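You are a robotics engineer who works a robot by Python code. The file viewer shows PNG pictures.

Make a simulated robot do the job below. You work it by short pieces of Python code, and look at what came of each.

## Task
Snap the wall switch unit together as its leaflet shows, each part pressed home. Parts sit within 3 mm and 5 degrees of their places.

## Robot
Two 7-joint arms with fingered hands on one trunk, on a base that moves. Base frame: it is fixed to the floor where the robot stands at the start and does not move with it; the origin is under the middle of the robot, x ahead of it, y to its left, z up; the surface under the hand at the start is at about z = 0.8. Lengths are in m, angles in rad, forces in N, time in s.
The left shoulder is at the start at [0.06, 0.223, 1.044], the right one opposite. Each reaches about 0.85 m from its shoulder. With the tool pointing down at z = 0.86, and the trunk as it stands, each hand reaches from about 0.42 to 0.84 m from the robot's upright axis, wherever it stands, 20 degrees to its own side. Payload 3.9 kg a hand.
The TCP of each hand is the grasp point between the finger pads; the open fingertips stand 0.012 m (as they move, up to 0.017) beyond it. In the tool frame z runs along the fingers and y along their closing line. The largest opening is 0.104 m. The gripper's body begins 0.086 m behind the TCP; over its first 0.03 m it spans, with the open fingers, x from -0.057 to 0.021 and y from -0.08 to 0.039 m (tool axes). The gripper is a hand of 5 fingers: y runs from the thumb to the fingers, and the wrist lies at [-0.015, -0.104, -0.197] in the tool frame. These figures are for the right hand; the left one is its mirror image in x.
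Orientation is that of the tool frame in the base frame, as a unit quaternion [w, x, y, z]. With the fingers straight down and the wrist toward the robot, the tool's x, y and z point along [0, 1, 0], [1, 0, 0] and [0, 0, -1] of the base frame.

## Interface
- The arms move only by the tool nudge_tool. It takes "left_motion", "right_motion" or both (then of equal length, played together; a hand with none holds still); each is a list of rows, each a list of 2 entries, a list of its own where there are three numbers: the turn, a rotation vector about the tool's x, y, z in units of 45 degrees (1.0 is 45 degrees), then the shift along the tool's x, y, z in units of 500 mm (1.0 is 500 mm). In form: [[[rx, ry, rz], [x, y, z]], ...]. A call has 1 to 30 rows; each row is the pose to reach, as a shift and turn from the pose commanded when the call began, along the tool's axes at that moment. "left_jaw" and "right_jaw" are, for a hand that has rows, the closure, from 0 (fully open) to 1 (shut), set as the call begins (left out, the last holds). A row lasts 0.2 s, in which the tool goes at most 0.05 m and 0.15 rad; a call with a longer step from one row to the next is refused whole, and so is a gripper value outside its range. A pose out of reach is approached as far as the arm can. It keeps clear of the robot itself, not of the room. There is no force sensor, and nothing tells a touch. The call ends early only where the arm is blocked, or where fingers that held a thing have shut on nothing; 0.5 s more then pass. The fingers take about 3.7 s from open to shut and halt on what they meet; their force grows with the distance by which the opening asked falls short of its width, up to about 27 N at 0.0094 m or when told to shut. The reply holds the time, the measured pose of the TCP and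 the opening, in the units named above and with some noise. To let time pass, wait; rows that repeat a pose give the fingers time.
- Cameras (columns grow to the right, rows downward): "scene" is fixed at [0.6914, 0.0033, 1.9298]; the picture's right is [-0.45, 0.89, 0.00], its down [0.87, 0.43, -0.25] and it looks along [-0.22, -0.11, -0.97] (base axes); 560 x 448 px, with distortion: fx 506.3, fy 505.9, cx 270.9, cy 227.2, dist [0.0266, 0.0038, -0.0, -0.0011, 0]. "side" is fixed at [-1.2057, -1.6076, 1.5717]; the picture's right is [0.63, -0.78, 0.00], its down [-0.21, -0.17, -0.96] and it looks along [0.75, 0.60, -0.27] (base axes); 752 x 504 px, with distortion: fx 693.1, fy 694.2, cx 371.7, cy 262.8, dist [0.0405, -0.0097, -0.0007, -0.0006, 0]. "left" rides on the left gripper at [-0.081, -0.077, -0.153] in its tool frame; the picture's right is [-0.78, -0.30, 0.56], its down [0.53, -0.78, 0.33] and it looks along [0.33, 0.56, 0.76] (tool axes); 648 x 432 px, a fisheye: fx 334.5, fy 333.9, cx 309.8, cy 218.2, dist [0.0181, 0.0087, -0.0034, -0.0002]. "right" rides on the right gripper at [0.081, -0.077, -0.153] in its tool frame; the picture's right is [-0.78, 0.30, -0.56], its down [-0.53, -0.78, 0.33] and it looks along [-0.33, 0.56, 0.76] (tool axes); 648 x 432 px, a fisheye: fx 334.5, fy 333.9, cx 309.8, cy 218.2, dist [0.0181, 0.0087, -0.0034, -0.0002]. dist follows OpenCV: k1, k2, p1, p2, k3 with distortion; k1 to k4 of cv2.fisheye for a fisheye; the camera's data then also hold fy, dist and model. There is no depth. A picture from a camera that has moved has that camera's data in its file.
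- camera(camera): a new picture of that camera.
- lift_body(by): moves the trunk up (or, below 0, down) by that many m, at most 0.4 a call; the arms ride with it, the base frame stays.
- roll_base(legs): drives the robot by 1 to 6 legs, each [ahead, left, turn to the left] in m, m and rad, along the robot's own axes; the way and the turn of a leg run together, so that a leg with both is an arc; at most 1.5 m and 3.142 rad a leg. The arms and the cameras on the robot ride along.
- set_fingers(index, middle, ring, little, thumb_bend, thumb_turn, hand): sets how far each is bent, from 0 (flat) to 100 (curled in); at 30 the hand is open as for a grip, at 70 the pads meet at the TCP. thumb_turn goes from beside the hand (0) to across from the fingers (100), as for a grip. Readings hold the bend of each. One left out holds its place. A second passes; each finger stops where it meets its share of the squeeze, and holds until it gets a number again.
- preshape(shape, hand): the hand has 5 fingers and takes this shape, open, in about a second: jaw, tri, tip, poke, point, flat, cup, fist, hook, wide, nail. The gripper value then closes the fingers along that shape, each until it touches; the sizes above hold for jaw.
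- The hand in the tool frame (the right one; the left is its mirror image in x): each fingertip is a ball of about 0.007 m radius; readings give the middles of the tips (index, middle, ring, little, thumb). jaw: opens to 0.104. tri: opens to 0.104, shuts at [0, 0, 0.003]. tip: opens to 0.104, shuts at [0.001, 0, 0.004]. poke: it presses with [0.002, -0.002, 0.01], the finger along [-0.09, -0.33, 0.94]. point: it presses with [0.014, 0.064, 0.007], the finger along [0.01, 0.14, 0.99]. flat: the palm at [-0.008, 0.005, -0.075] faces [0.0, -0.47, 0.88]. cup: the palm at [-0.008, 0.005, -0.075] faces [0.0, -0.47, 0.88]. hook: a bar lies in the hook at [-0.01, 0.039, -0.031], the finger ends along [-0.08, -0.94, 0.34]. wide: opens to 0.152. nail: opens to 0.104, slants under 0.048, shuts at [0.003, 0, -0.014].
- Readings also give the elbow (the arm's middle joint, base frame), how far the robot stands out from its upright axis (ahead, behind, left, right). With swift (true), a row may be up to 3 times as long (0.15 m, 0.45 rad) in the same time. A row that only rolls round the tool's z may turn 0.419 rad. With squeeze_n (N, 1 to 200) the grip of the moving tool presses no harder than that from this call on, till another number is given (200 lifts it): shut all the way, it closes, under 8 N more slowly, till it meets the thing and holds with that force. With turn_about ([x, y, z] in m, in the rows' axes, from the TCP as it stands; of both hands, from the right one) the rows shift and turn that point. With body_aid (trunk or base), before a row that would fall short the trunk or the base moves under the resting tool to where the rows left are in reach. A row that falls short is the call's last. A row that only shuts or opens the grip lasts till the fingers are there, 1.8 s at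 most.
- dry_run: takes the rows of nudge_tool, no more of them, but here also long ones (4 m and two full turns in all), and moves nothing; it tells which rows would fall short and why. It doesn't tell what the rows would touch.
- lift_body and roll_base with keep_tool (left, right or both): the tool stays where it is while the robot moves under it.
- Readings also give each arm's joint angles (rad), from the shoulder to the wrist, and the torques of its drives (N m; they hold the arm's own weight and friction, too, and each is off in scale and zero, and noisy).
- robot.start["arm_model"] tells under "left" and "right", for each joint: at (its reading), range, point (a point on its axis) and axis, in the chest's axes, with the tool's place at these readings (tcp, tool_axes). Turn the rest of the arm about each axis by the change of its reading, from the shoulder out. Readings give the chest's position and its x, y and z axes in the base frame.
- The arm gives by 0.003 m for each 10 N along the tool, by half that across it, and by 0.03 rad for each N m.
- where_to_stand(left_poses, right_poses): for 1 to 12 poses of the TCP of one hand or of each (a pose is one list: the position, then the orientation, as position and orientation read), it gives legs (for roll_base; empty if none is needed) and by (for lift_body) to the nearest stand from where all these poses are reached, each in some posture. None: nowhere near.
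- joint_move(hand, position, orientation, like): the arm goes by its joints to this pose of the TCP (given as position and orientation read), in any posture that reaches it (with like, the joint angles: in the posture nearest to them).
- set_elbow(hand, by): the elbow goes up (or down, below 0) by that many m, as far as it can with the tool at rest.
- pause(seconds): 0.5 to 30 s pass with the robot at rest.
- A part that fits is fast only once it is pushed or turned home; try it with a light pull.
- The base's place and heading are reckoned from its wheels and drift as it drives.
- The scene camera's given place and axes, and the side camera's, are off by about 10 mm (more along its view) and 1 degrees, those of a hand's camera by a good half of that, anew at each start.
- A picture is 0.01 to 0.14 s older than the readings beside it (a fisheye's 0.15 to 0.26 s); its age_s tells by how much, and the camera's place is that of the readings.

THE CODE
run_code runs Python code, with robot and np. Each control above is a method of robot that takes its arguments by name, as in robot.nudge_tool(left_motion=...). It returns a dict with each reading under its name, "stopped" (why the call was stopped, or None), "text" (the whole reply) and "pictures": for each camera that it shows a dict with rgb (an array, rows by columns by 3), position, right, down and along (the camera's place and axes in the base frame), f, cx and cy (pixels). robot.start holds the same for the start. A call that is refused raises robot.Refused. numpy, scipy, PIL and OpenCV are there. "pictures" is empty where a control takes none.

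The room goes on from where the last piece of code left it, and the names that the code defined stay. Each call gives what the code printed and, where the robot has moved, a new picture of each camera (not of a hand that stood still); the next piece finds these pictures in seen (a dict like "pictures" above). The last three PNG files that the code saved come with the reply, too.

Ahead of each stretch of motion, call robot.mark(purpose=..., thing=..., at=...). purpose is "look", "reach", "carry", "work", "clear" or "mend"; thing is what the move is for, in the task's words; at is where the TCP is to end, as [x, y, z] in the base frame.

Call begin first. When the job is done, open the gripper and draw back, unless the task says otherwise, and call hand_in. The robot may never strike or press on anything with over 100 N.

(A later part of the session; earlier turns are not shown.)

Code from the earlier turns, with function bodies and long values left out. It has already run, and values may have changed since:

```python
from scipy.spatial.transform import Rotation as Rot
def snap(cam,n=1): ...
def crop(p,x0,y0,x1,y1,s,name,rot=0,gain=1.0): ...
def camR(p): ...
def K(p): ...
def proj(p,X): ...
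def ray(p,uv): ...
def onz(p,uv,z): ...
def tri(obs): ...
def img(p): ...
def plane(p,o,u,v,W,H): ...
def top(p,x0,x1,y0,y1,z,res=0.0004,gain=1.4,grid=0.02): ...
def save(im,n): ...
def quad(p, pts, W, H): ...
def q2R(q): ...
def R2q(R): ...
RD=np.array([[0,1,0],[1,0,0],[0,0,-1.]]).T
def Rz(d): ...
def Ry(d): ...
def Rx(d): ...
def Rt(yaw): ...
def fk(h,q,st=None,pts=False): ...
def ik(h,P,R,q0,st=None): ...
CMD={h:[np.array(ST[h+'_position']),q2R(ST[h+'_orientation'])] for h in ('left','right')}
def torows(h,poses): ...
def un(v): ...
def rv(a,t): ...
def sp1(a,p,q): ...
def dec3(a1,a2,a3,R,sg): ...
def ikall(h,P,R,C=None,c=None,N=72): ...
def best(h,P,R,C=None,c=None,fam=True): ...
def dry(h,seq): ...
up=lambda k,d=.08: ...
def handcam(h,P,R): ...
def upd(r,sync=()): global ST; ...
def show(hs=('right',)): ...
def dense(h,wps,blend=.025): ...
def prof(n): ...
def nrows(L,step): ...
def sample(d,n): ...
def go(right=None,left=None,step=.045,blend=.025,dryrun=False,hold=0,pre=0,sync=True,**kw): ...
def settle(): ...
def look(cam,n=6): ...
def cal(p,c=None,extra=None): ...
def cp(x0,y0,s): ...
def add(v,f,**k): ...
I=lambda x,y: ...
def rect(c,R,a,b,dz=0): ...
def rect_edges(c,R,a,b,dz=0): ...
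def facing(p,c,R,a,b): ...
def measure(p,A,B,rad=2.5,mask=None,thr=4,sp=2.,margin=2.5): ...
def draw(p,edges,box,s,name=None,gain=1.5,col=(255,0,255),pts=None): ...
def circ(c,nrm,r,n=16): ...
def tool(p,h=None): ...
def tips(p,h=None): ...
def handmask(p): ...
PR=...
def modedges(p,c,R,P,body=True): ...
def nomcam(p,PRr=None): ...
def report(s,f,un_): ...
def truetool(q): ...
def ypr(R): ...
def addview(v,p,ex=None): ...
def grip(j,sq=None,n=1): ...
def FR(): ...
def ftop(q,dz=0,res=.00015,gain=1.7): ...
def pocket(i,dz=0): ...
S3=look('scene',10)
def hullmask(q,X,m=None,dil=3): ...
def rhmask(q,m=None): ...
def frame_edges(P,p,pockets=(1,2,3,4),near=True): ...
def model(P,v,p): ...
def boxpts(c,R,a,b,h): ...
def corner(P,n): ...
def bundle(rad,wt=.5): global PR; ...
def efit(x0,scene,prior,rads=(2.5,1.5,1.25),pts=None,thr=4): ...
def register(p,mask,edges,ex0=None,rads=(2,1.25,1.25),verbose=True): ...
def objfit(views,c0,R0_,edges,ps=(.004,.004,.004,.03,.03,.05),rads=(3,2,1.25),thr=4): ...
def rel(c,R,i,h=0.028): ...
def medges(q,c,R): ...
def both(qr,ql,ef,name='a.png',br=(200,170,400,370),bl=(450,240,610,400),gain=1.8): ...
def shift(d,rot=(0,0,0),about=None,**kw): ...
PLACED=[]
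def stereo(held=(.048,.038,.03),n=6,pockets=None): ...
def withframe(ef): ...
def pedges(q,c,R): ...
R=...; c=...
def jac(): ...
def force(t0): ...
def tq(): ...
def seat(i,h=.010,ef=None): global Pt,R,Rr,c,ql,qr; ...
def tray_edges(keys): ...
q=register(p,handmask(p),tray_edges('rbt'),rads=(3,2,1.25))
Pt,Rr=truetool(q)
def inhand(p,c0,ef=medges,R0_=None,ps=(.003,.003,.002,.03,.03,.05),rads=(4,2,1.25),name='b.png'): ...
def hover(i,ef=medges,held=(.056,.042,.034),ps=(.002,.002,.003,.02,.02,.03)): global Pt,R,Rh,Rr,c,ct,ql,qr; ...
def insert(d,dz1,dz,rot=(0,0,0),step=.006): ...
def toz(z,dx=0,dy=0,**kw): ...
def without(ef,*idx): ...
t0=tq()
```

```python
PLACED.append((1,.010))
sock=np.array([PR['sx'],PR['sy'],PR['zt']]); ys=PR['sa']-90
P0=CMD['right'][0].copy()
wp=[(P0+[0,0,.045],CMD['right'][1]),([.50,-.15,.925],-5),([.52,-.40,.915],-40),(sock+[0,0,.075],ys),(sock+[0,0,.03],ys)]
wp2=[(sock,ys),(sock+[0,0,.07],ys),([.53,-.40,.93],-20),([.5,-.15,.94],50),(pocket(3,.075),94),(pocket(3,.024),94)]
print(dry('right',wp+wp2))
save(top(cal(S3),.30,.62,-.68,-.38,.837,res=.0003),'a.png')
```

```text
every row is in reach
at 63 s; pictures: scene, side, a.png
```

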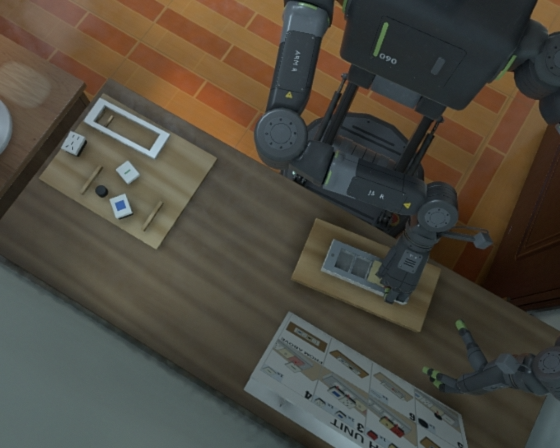

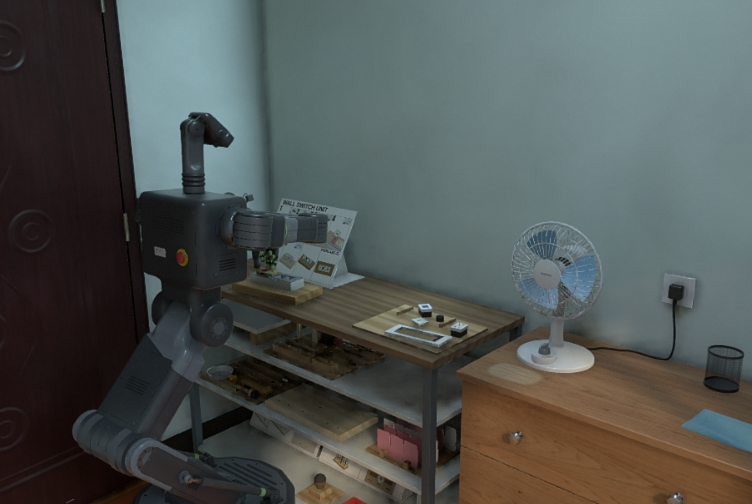

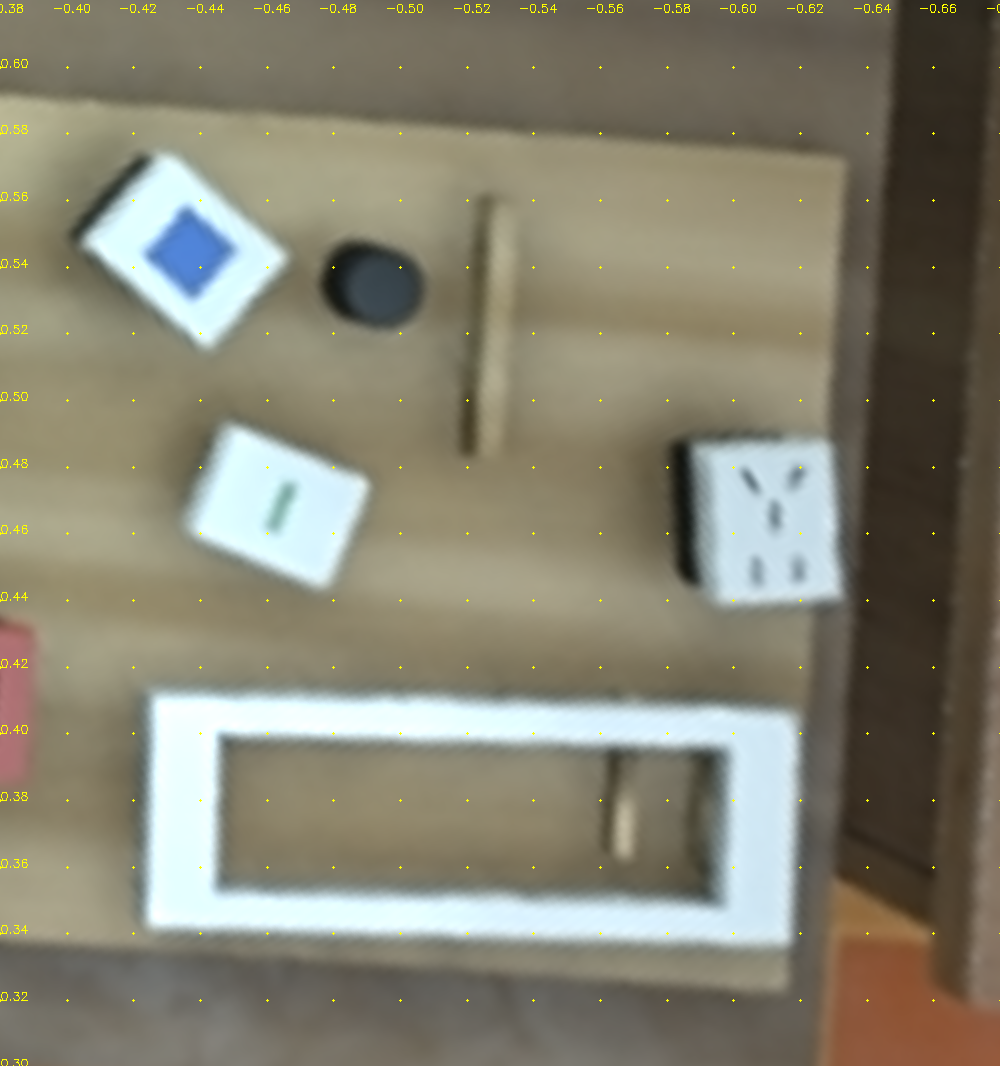

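```python
PR.update(sx=.463,sy=-.6125,sa=4.0)
sock=np.array([PR['sx'],PR['sy'],PR['zt']]); ys=PR['sa']-90
robot.mark(purpose='clear',thing='red switch module',at=pocket(1,.06).tolist())
grip(.48,200)
robot.mark(purpose='reach',thing='socket module',at=sock.tolist())
wp=[(P0+[0,0,.045],CMD['right'][1]),([.50,-.15,.925],-5),([.52,-.40,.915],-40),(sock+[0,0,.075],ys),(sock+[0,0,.032],ys)]
go(right=wp,blend=.015,step=.042,sync=False); settle()
def pre(key,obj_c,yaw,ef=medges,keys='t',ps=(.003,.003,.0007,.003,.003,.05),rads=(4,2,1.25)):
    global q,Pt,Rr,c,R
    p=look('right'); q=cal(p); Pt,Rr=truetool(q)
    c,R=objfit([(q,handmask(p))],obj_c,Rz(yaw) if np.isscalar(yaw) else yaw,ef,ps=ps,rads=rads)
    print('tool',Pt,ypr(Rr),'cmd-true',CMD['right'][0]-Pt,'\nobj',c,Rot.from_matrix(R).as_euler('ZYX',degrees=True),'in tool',Rr.T@(c-Pt))
    E,U=ef(q,c,R); draw(q,[e for e,u in zip(E,U) if u],(100,100,500,432),3.4,'a.png',1.3); return p
R8=pre('s',sock,PR['sa'],ps=(.003,.003,.002,.003,.003,.05))
```

```text
t 64.5 stopped None
right [0.4273 0.1801 0.8829] err mm [-1.9 -0.1 -3.1] rot err deg [-0.7   0.1  -0.08] w 0.0539 
 q [1.443, -0.176, -1.616, 1.511, 0.742, -1.585, 1.609] elbow [0.3399, -0.1466, 1.0923] 
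 tq [14.68, -0.77, 6.27, 0.68, -0.62, 0.01, 0.04] bend [49.0, 49.0, 95.0, 96.0, 49.0, 100.0] 
 tips [[0.0091, 0.0349, 0.0057], [-0.0088, 0.0334, 0.0046], [-0.0251, -0.0066, -0.0558], [-0.0371, -0.0082, -0.0619], [0.0006, -0.0347, 0.0033]]
t 70.8 stopped None
right [ 0.4623 -0.6117  0.8701] err mm [-0.7  0.8  1.1] rot err deg [-0.12  0.11  0.13] w 0.0538 
 q [1.37, 1.26, -1.497, 1.395, 0.871, -1.464, 1.73] elbow [0.1421, -0.5287, 1.1248] 
 tq [11.6, 6.04, 6.19, -0.01, -0.64, -0.12, 0.04] bend [49.0, 49.0, 95.0, 96.0, 49.0, 100.0] 
 tips [[0.0091, 0.0349, 0.0057], [-0.0088, 0.0334, 0.0046], [-0.0251, -0.0073, -0.0548], [-0.0371, -0.0082, -0.0619], [0.0006, -0.0347, 0.0033]]
sd [0.18 0.25 0.49] [0.17 0.17 0.36] [{1: -0.0, 2: 0.1, 4: 0.1, 7: 0.0, 15: 0.1, 19: -0.3}]
tool [ 0.4632 -0.612   0.8702] [-85.83  -0.15  -0.05] cmd-true [-0.0002 -0.0005 -0.0012] 
obj [ 0.4638 -0.6141  0.8376] [ 3.3662 -0.0433 -0.0178] in tool [0.0004 0.0021 0.0326]
at 71 s; pictures: scene, right, side, a.png
```

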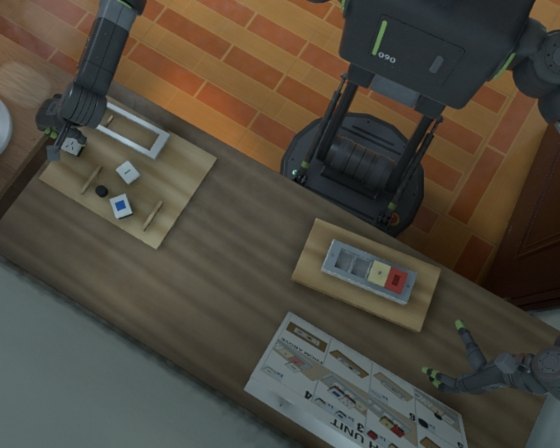

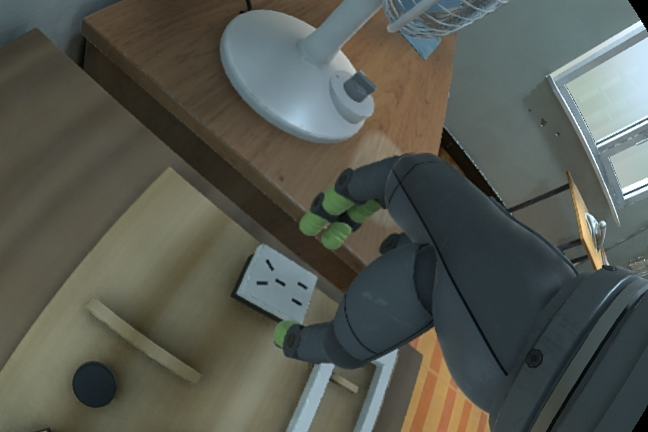

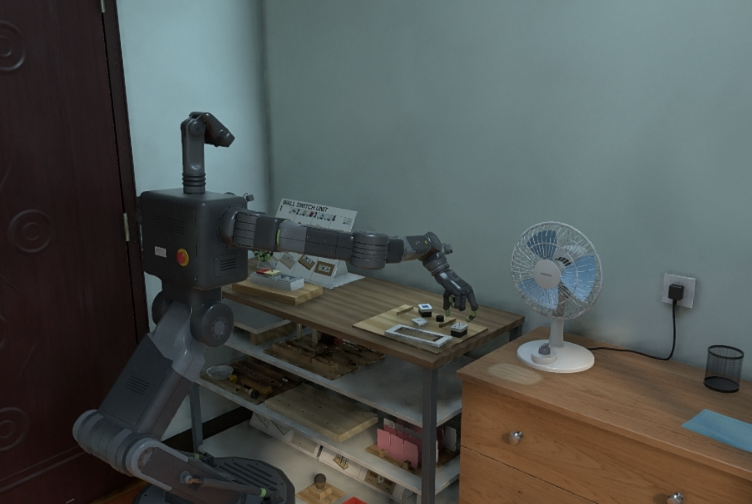

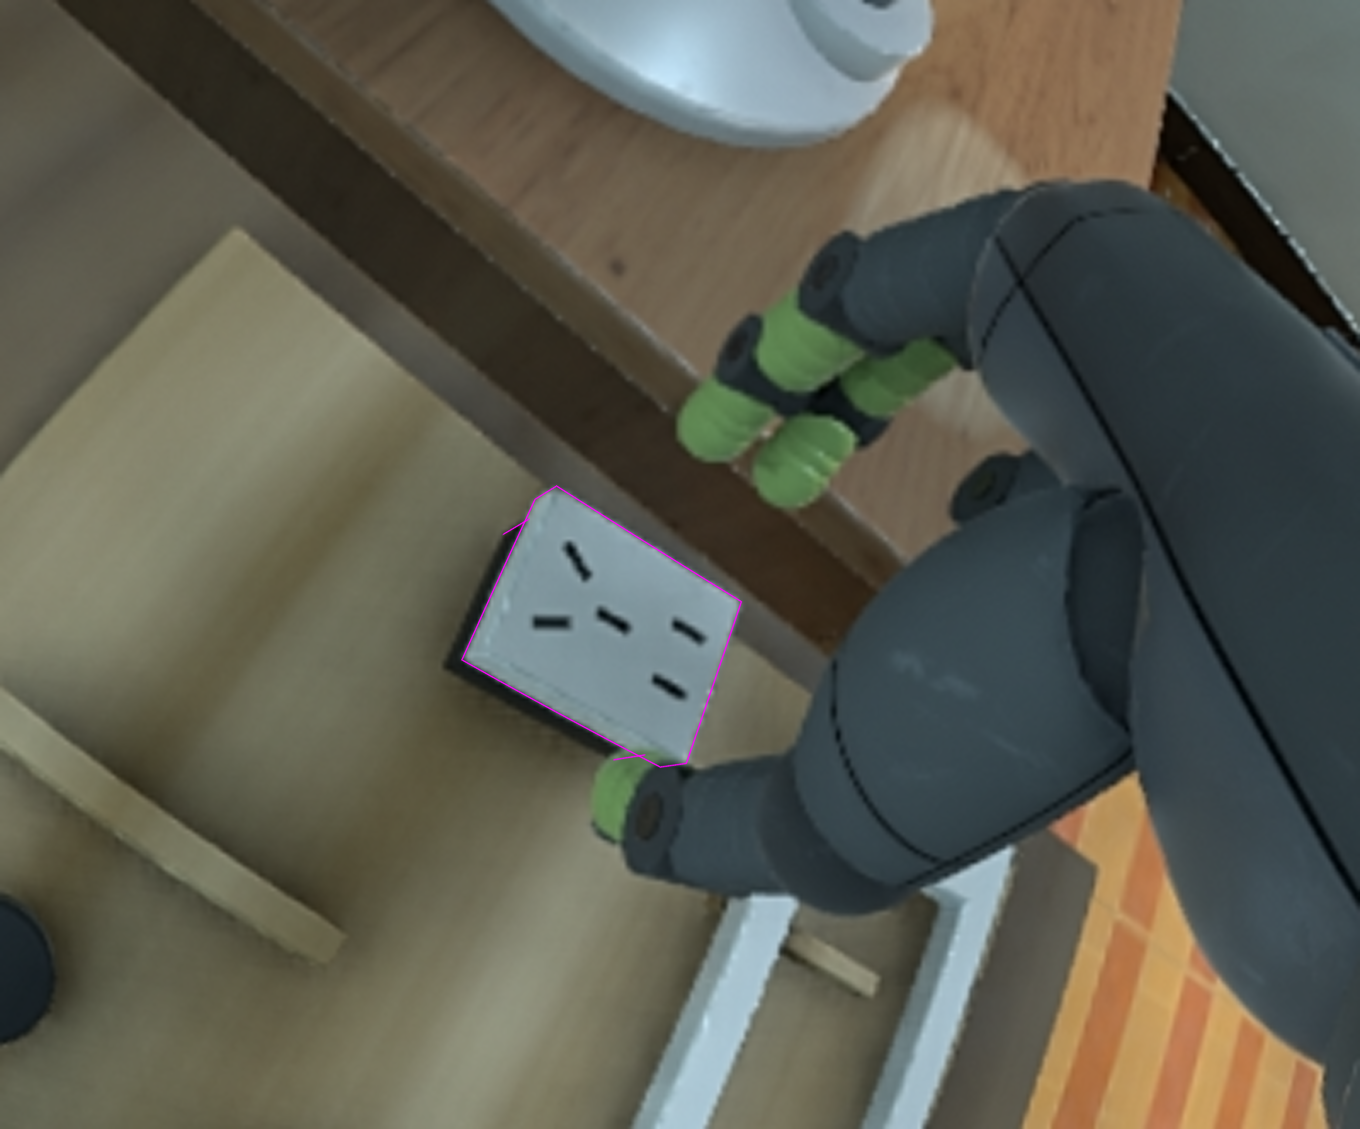

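```python
OFF=CMD['right'][0]-Pt
go(right=[(c+OFF+[0,0,.0015],-86.7)],step=.012,sync=False,right_jaw=.52)
grip(1,15)
R9=look('right')
ct,Rh=inhand(R9,[0,0,.0015],R0_=Rz(90))
```

```text
t 72.5 stopped None
right [ 0.4637 -0.6145  0.8398] err mm [0.2 0.1 1.9] rot err deg [-0.    0.11  0.37] w 0.0499 
 q [1.309, 1.23, -1.506, 1.349, 0.86, -1.405, 1.768] elbow [0.1485, -0.528, 1.1146] 
 tq [11.05, 6.56, 5.58, -0.27, -0.64, -0.09, 0.05] bend [50.0, 51.0, 95.0, 96.0, 50.0, 100.0] 
 tips [[0.0082, 0.0326, 0.0036], [-0.0091, 0.0318, 0.0041], [-0.0251, -0.0073, -0.0548], [-0.0361, -0.0085, -0.0609], [-0.0001, -0.0317, 0.0033]]
t 74.2 stopped None
right [ 0.4628 -0.6157  0.8399] err mm [-0.7 -1.1  2. ] rot err deg [-0.    0.11  0.37] w 0.0313 
 q [1.309, 1.23, -1.506, 1.346, 0.86, -1.403, 1.766] elbow [0.1485, -0.528, 1.1146] 
 tq [11.04, 6.87, 5.76, -0.2, -0.59, -0.08, 0.03] bend [58.0, 59.0, 99.0, 100.0, 57.0, 100.0] 
 tips [[0.0085, 0.0223, 0.0042], [-0.0087, 0.0221, 0.003], [-0.0251, -0.0073, -0.0612], [-0.0358, -0.0068, -0.0672], [0.0007, -0.0257, 0.0032]]
sd [0.15 0.2  0.39] [0.43 0.38 0.29] [{1: 0.0, 2: 0.0, 4: 0.1, 7: -0.1, 8: -0.2, 11: 0.2, 15: 0.1, 19: -0.2}]
in tool [-0.0005 -0.0007  0.0015] rot [91.42 -0.54  0.42]
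at 74 s; pictures: scene, right, side, b.png
```

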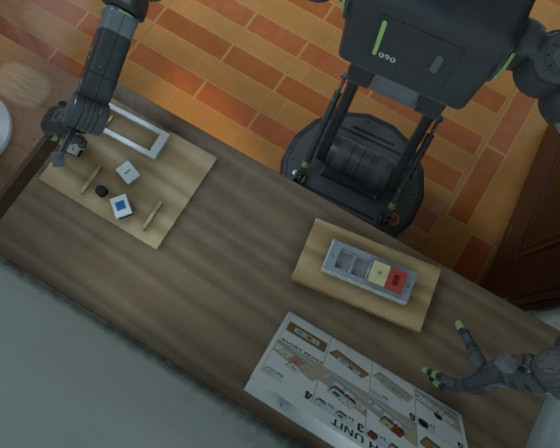

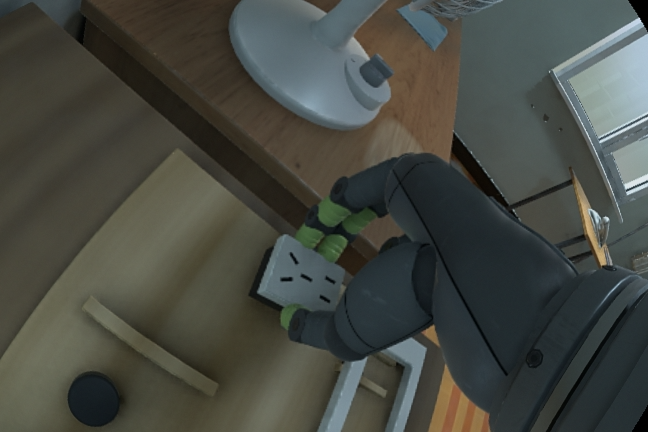

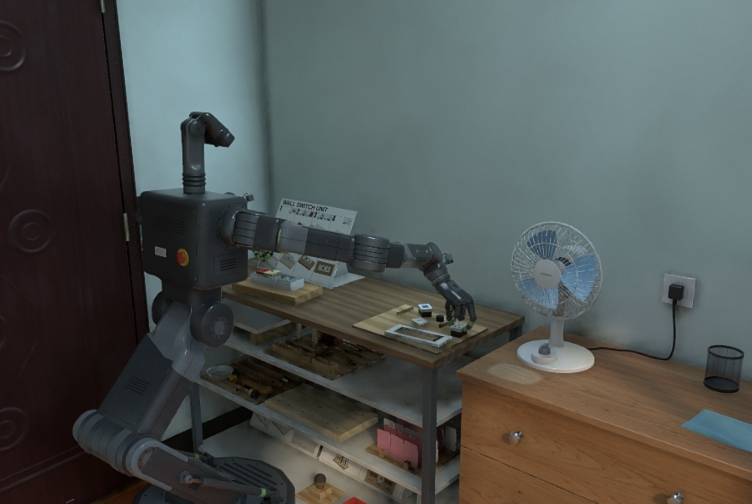

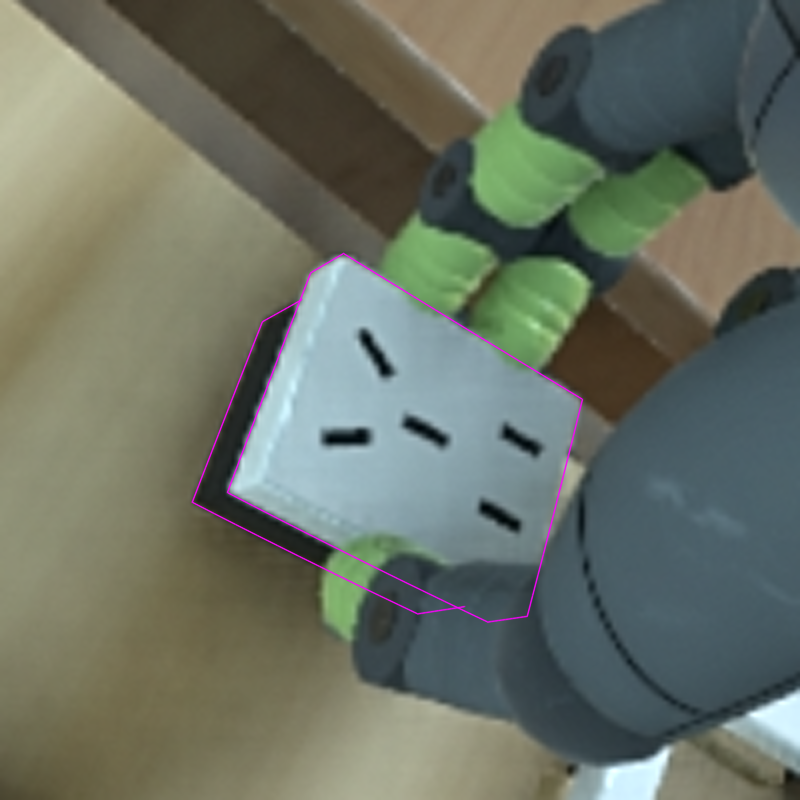

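```python
Rh=Rh@Rz(180)
robot.mark(purpose='carry',thing='socket module',at=pocket(3,.025).tolist())
P0=CMD['right'][0].copy(); RS=Rt(92.6)
hov=pocket(3,.043)+np.array([.001,-.0008,.002])-RS@ct
wp=[(P0+[0,0,.07],-86.7),([.53,-.40,.93],-20),([.5,-.15,.94],50),(hov+[0,-.015,.03],RS),(hov,RS)]
_=go(right=wp,dryrun=True,blend=.012,step=.042)
go(right=wp,blend=.012,step=.042,sync=False); settle()
hover(3,held=(.042,.05,.034))
```

```text
Traceback (most recent call last):
  File "code45", line 7, in <module>
    _=go(right=wp,dryrun=True,blend=.012,step=.042)
  File "code11", line 37, in go
    print(n,robot.dry_run(**a)['text']); return PS
            ~~~~~~~~~~~~~^^^^^
Refused: the rows must be a list of 1 to 30 entries
at 74 s; pictures: none, as the robot has not moved
```

```python
wp=[(P0+[0,0,.07],-84),([.53,-.40,.93],-27),([.5,-.15,.94],33),(hov+[0,-.015,.03],90),(hov,RS)]
_=go(right=wp,dryrun=True,blend=.012,step=.045)
go(right=wp,blend=.012,step=.045,sync=False); settle()
hover(3,held=(.042,.05,.034))
```

```text
28 every row is in reach
right fingertips at the last pose, as now bent (base frame): [[0.422, 0.127, 0.906], [0.44, 0.128, 0.907], [0.457, 0.1, 0.971], [0.468, 0.1, 0.977], [0.433, 0.08, 0.907]]
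t 80.4 stopped None
right [0.4312 0.1073 0.9092] err mm [-2.2  2.3 -3. ] rot err deg [-0.34 -0.24 -0.19] w 0.0314 
 q [1.449, 0.241, -1.473, 1.539, 1.621, -1.014, -0.391] elbow [0.3427, -0.284, 1.098] 
 tq [16.37, 0.22, 6.86, 1.16, 0.19, 0.55, 0.05] bend [59.0, 59.0, 100.0, 100.0, 57.0, 100.0] 
 tips [[0.0092, 0.0209, 0.0039], [-0.0087, 0.0221, 0.003], [-0.0247, -0.0047, -0.0661], [-0.0362, -0.0061, -0.0705], [0.0007, -0.0257, 0.0032]]
right ex [-0.0006 -0.0002 -0.0004 -0.0002 -0.0008 -0.004 ] n 10 bad {22: 0.8}
left ex [ 0.0003  0.     -0.0002 -0.002  -0.0008 -0.0025] n 9 bad {2: -0.6}
[0.4314 0.1077 0.9103] [92.53  0.33 -0.28] cmd-true [ 0.002  -0.0027  0.0019]
sd [0.09 0.09 0.12] [0.34 0.34 0.21] [{0: -0.0, 3: -0.1, 5: -0.3, 6: 0.1, 9: -0.1, 10: -0.1, 17: -0.9}, {2: -0.2, 4: 0.1, 7: -0.4, 8: -0.2, 15: -0.6, 19: -0.1}]
top rel pocket mm [-0.19  1.89 42.08] bottom [-0.45  1.55 14.09] rot [-0.7   0.51 -1.25]
in tool [-0.0011 -0.0007  0.0025]
at 81 s; pictures: scene, right, side, a.png
```

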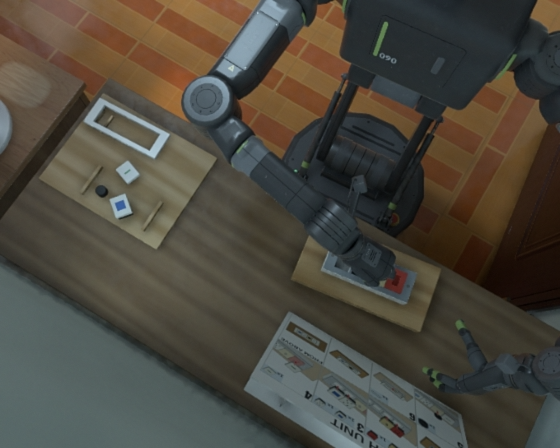

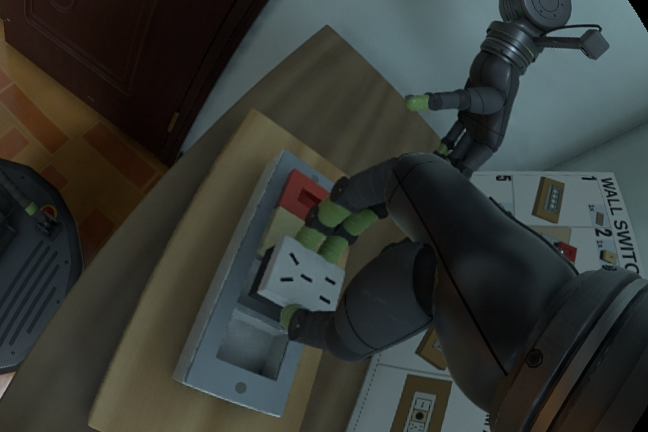

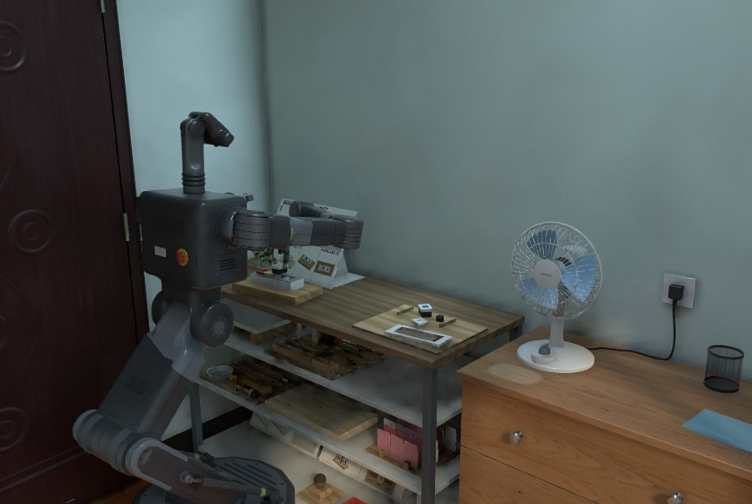

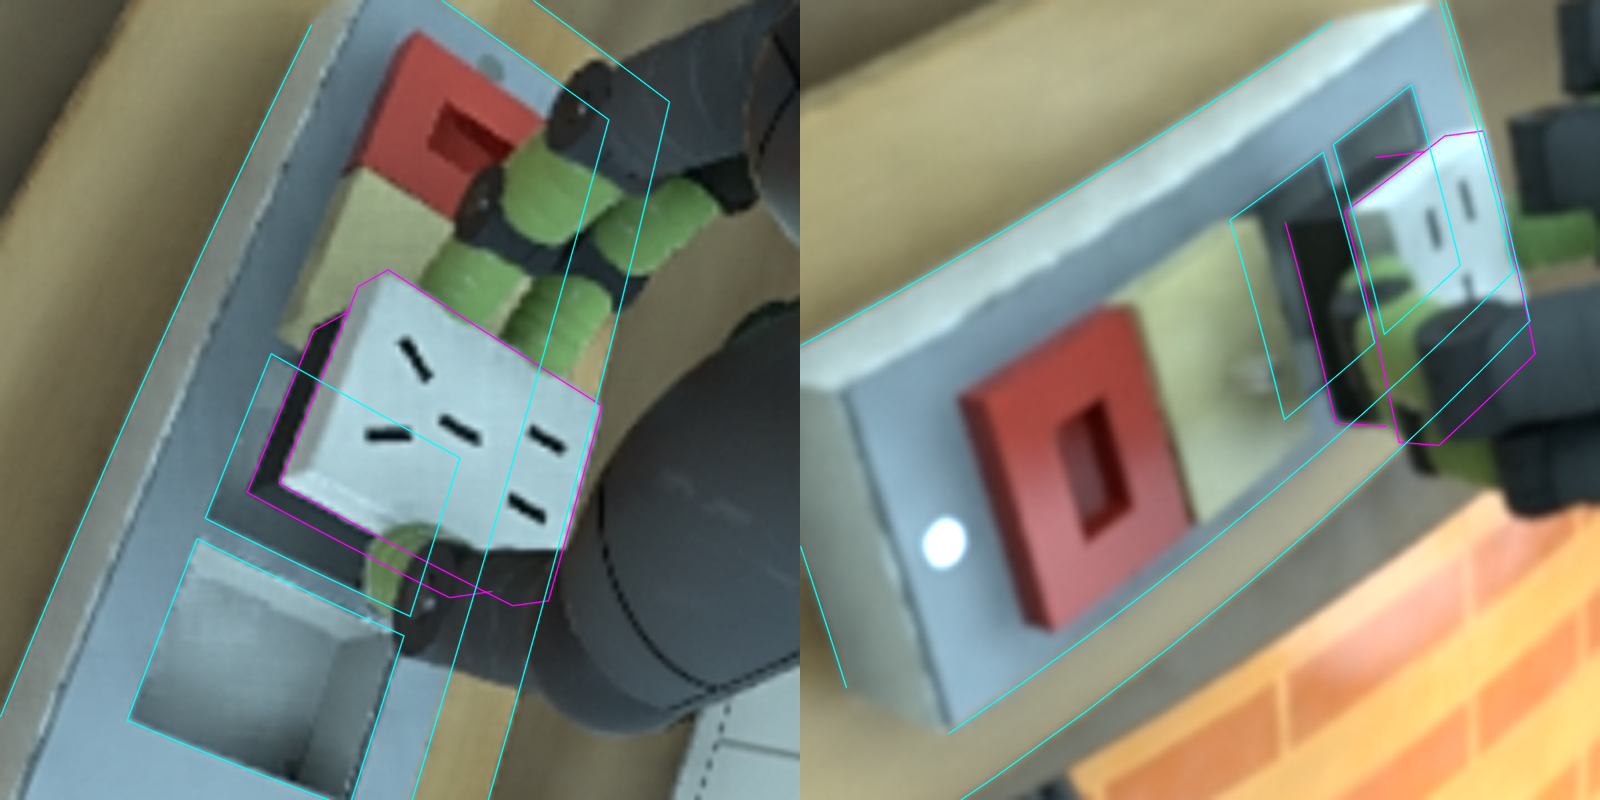

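```python
t0=tq()
insert([.25,-1.8],-3.5,-21,[.5,-.4,1.0],step=.005); settle(); print(force(t0))
hover(3,pedges,held=(.042,.05,.034))
```

```text
t 83.6 stopped None
right [0.4323 0.1044 0.8893] err mm [-1.5  1.1 -1.9] rot err deg [-0.07  0.14  0.07] w 0.0314 
 q [1.401, 0.251, -1.477, 1.529, 1.613, -0.99, -0.449] elbow [0.342, -0.2833, 1.0834] 
 tq [15.63, 2.63, 5.89, 0.65, -0.09, 0.01, -0.05] bend [58.0, 59.0, 100.0, 100.0, 57.0, 100.0] 
 tips [[0.0091, 0.0221, 0.0037], [-0.0087, 0.0221, 0.003], [-0.0247, -0.0047, -0.0661], [-0.0362, -0.0061, -0.0705], [0.0007, -0.0257, 0.0032]]
[-0.  -2.4 -1.7]
right ex [ 0.     -0.0001 -0.0005 -0.0004  0.0005 -0.002 ] n 8 bad {}
left ex [ 0.0002  0.0001 -0.0002 -0.0021 -0.0013 -0.0026] n 6 bad {}
[0.4324 0.1047 0.8894] [93.71 -0.45 -0.64] cmd-true [ 0.0014 -0.0014  0.0018]
sd [0.08 0.13 0.22] [0.51 0.67 0.28] [{0: -0.0, 3: -0.0, 5: -0.3, 6: 0.0, 13: -0.2}, {2: -0.2, 4: 0.0, 7: -0.3, 15: -0.5}]
top rel pocket mm [ 0.57 -0.32 20.81] bottom [ 0.93 -0.25 -7.19] rot [ 0.14 -0.75 -0.32]
in tool [-0.0011  0.0001  0.0029]
at 84 s; pictures: scene, right, side, a.png
```

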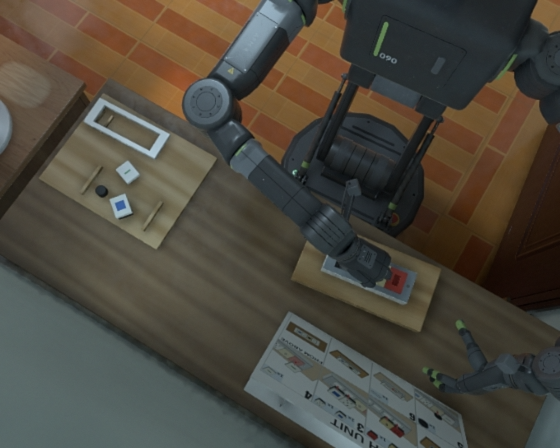

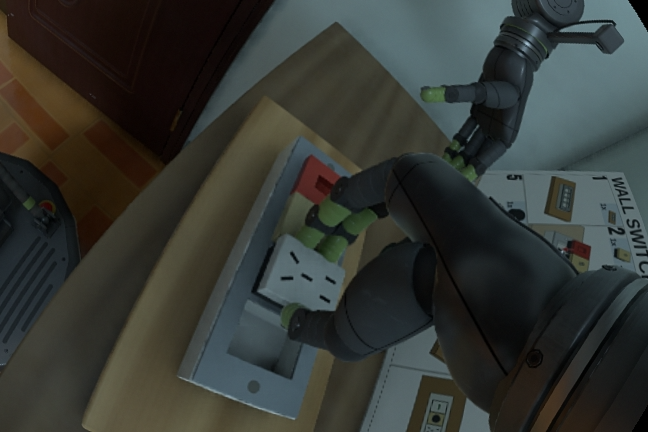

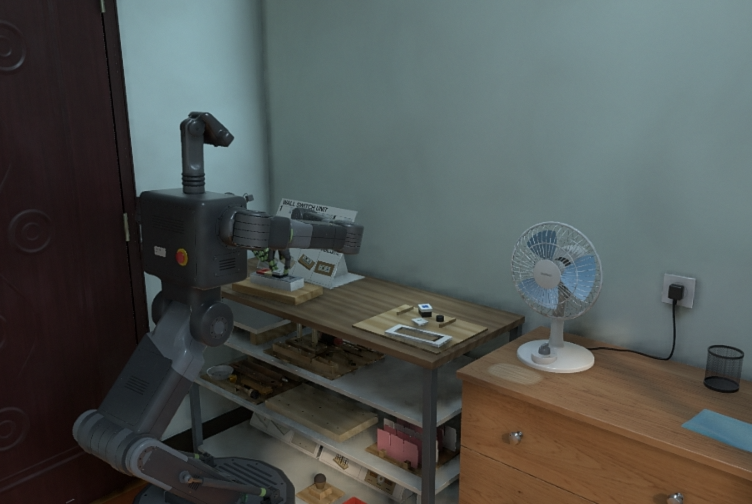

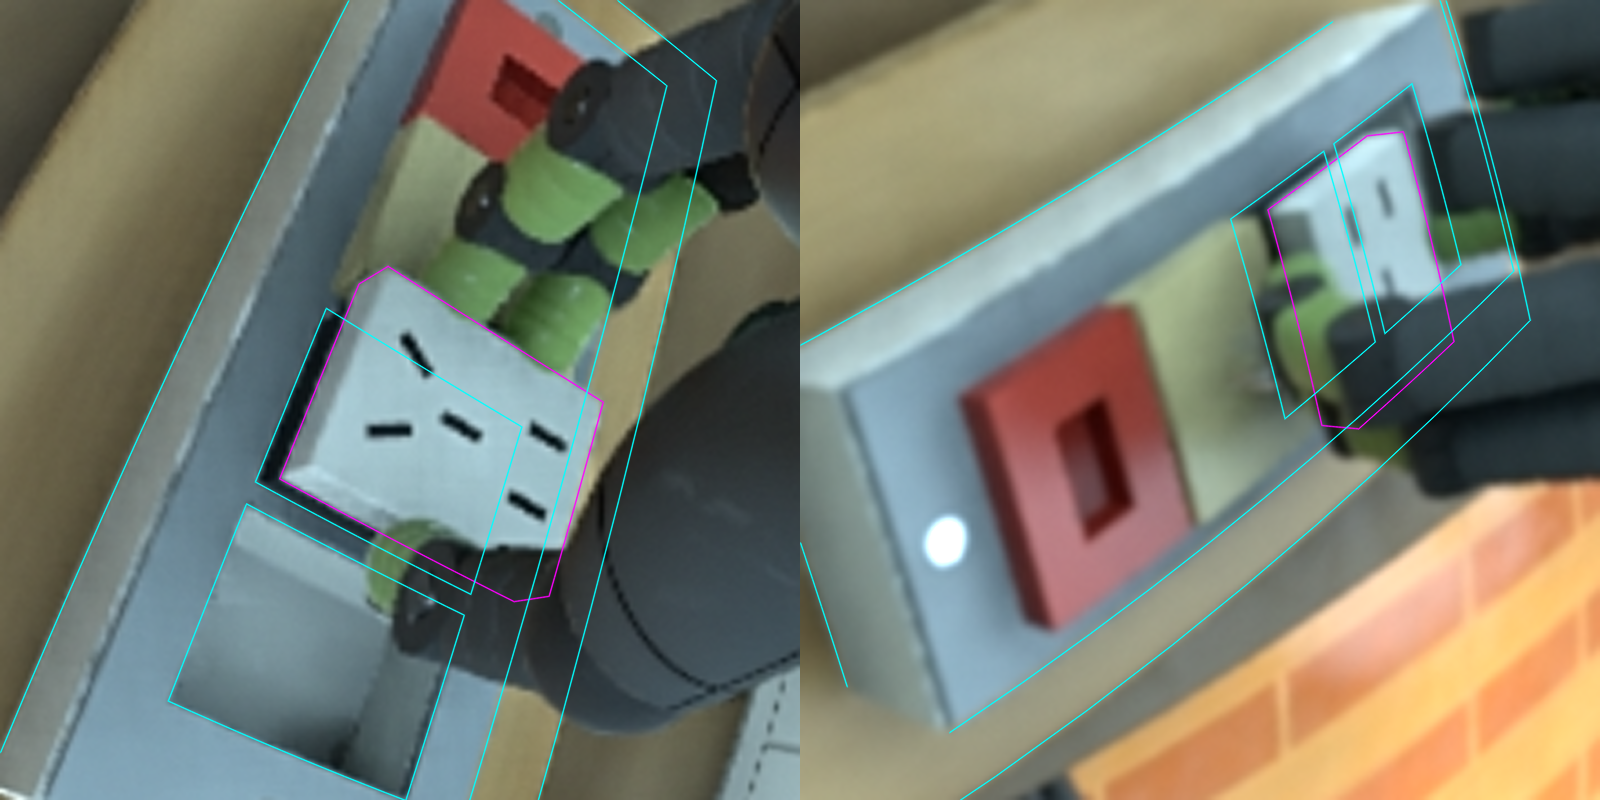

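```python
robot.mark(purpose='work',thing='socket module',at=pocket(3,.022).tolist())
grip(.60,200,n=2)
seat(3,.0112)
```

```text
t 85.5 stopped None
right [0.4319 0.1026 0.8896] err mm [-1.9 -0.7 -1.6] rot err deg [-0.06  0.03  0.07] w 0.0409 
 q [1.403, 0.253, -1.477, 1.529, 1.613, -0.991, -0.45] elbow [0.3427, -0.2862, 1.0804] 
 tq [15.51, -1.01, 6.04, 1.17, 0.23, 0.44, 0.01] bend [55.0, 55.0, 100.0, 100.0, 54.0, 100.0] 
 tips [[0.0091, 0.0271, 0.0045], [-0.0083, 0.027, 0.0038], [-0.0247, -0.0047, -0.0661], [-0.0362, -0.0061, -0.0705], [0.0004, -0.0288, 0.0032]]
right ex [ 0.0008  0.0005 -0.0016 -0.001   0.0007 -0.0033] n 8 bad {}
left ex [ 0.0002  0.     -0.0004 -0.0018 -0.0009 -0.0026] n 7 bad {}
[0.4327 0.1027 0.8891] [93.63 -0.3  -0.56] cmd-true [0.0011 0.0006 0.0022]
sd [0.09 0.15 0.18] [0.61 0.59 0.32] [{0: 0.1, 3: -0.2, 5: -0.2, 6: 0.1}, {2: -0.1, 7: -0.1, 15: -0.1}]
top rel pocket mm [-0.01  0.19 11.19] bottom [  0.12  -0.06 -16.81] rot [-0.52 -0.27 -0.63]
in tool [-0.0002  0.0026  0.0122]
at 86 s; pictures: scene, right, side, a.png
```

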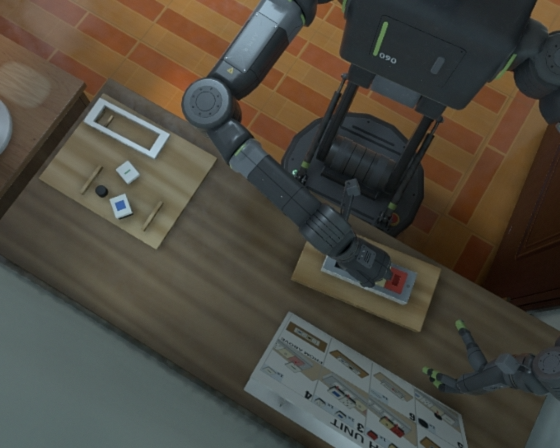

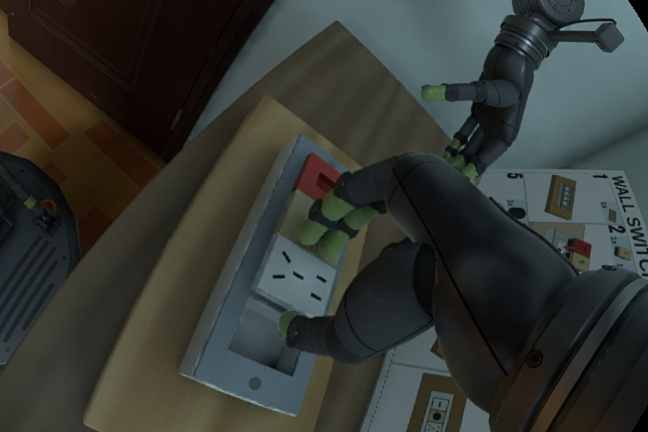

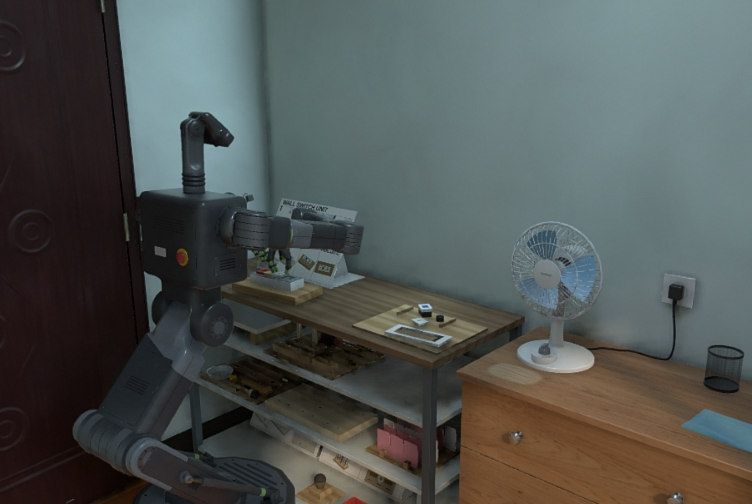

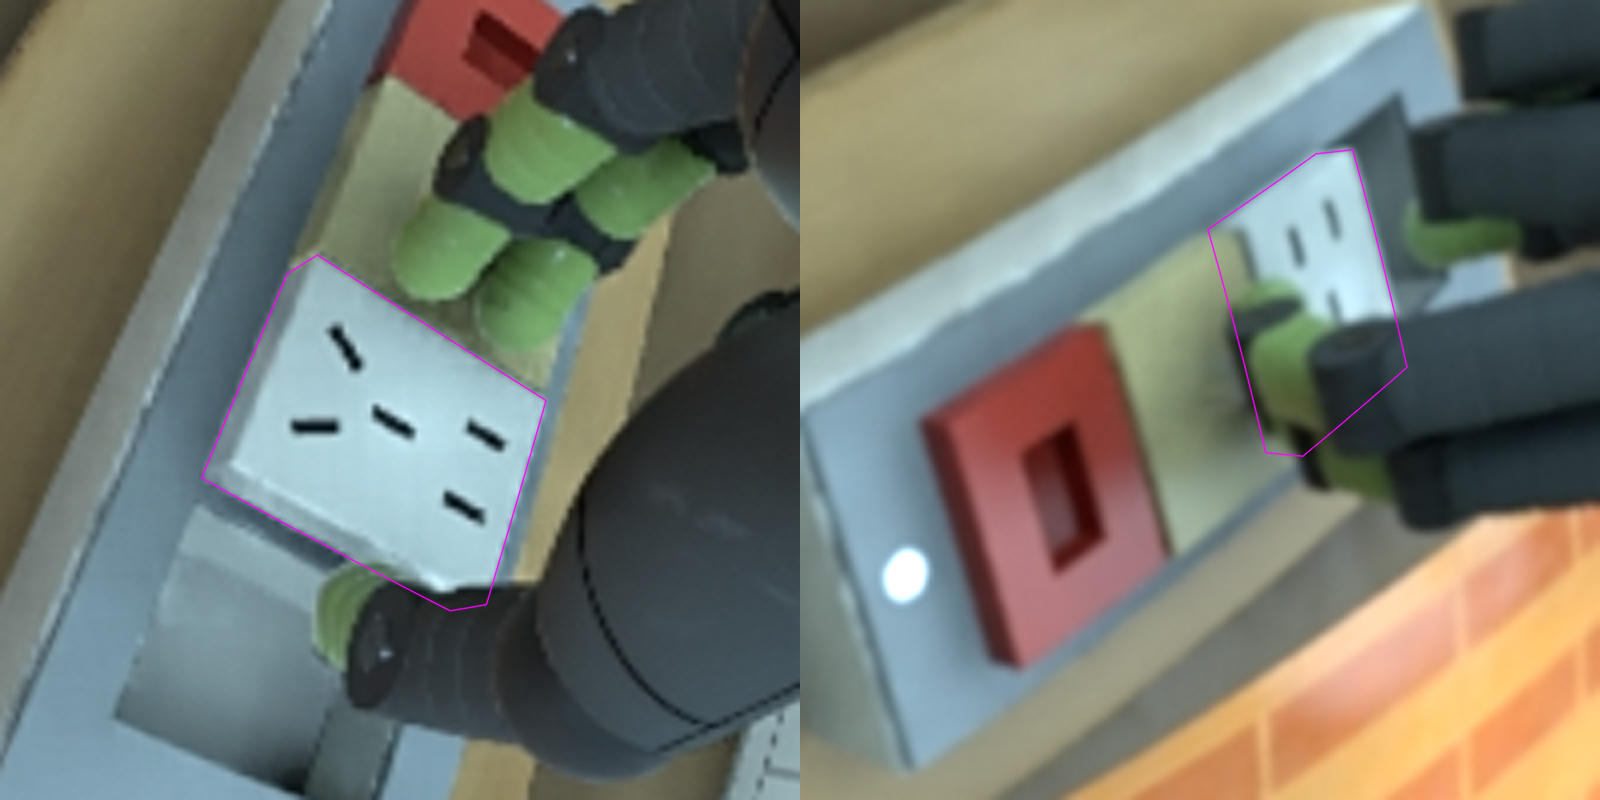

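```python
P0=CMD['right'][0].copy(); RP=Rz(4.1)@Rx(.2)@RD
ab=pocket(3)+[.0015,-.001,0]; ab[2]=.899
wp=[(P0+[0,0,.009],CMD['right'][1]),(ab,RP)]
_=go(right=wp,dryrun=True,blend=.002)
go(right=wp,blend=.002,sync=False,right_jaw=.81); t0=tq()
toz(.880,step=.004); settle(); print('force',force(t0))
seat(3,ef=without(pedges,4,12,13))
```

```text
15 every row is in reach
right fingertips at the last pose, as now bent (base frame): [[0.459, 0.115, 0.893], [0.46, 0.098, 0.893], [0.43, 0.079, 0.963], [0.429, 0.067, 0.967], [0.404, 0.102, 0.893]]
t 89.0 stopped None
right [0.4324 0.1046 0.8962] err mm [-2.   0.4 -2.8] rot err deg [-0.36 -0.02 -0.05] w 0.0214 
 q [1.417, 0.058, -1.55, 1.765, 0.721, -1.644, 1.587] elbow [0.3473, -0.2211, 1.0841] 
 tq [14.35, -1.22, 6.39, 1.17, -0.62, -0.03, 0.05] bend [62.0, 62.0, 95.0, 96.0, 62.0, 100.0] 
 tips [[0.009, 0.0164, 0.0039], [-0.0091, 0.0174, 0.0039], [-0.0249, -0.0065, -0.0552], [-0.037, -0.0081, -0.0614], [-0.0007, -0.0184, 0.0029]]
t 91.2 stopped None
right [0.43   0.1054 0.8877] err mm [-4.4  1.2  7.7] rot err deg [0.12 0.16 0.2 ] w 0.0198 
 q [1.405, 0.059, -1.571, 1.754, 0.71, -1.614, 1.595] elbow [0.35, -0.224, 1.0819] 
 tq [8.5, 1.94, 0.67, -2.06, -0.04, -0.01, -0.06] bend [67.0, 67.0, 100.0, 100.0, 62.0, 100.0] 
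 tips [[0.0077, 0.0139, 0.0035], [-0.0094, 0.0131, 0.0017], [-0.0252, -0.0073, -0.062], [-0.0358, -0.0065, -0.068], [-0.0008, -0.0143, 0.0023]]
force [  5.7   1.7 -19.9]
right ex [ 0.0004 -0.0005 -0.0016  0.0015 -0.0036 -0.0016] n 7 bad {}
left ex [ 0.0007  0.0001  0.0004 -0.0008 -0.0042 -0.0006] n 6 bad {2: -1.1}
[0.4311 0.1064 0.8883] [4.61 0.31 0.36] cmd-true [ 0.0034 -0.0022 -0.0083]
sd [0.12 0.31 0.25] [0.8  0.84 0.66] [{2: -0.1, 5: 0.0}, {1: -0.2, 2: 0.2, 7: -0.2}]
top rel pocket mm [ 0.17 -0.44 10.23] bottom [  0.03   0.14 -17.77] rot [ 1.2   0.29 -0.52]
in tool [-0.0019  0.002   0.0123]
at 92 s; pictures: scene, right, side, a.png
```

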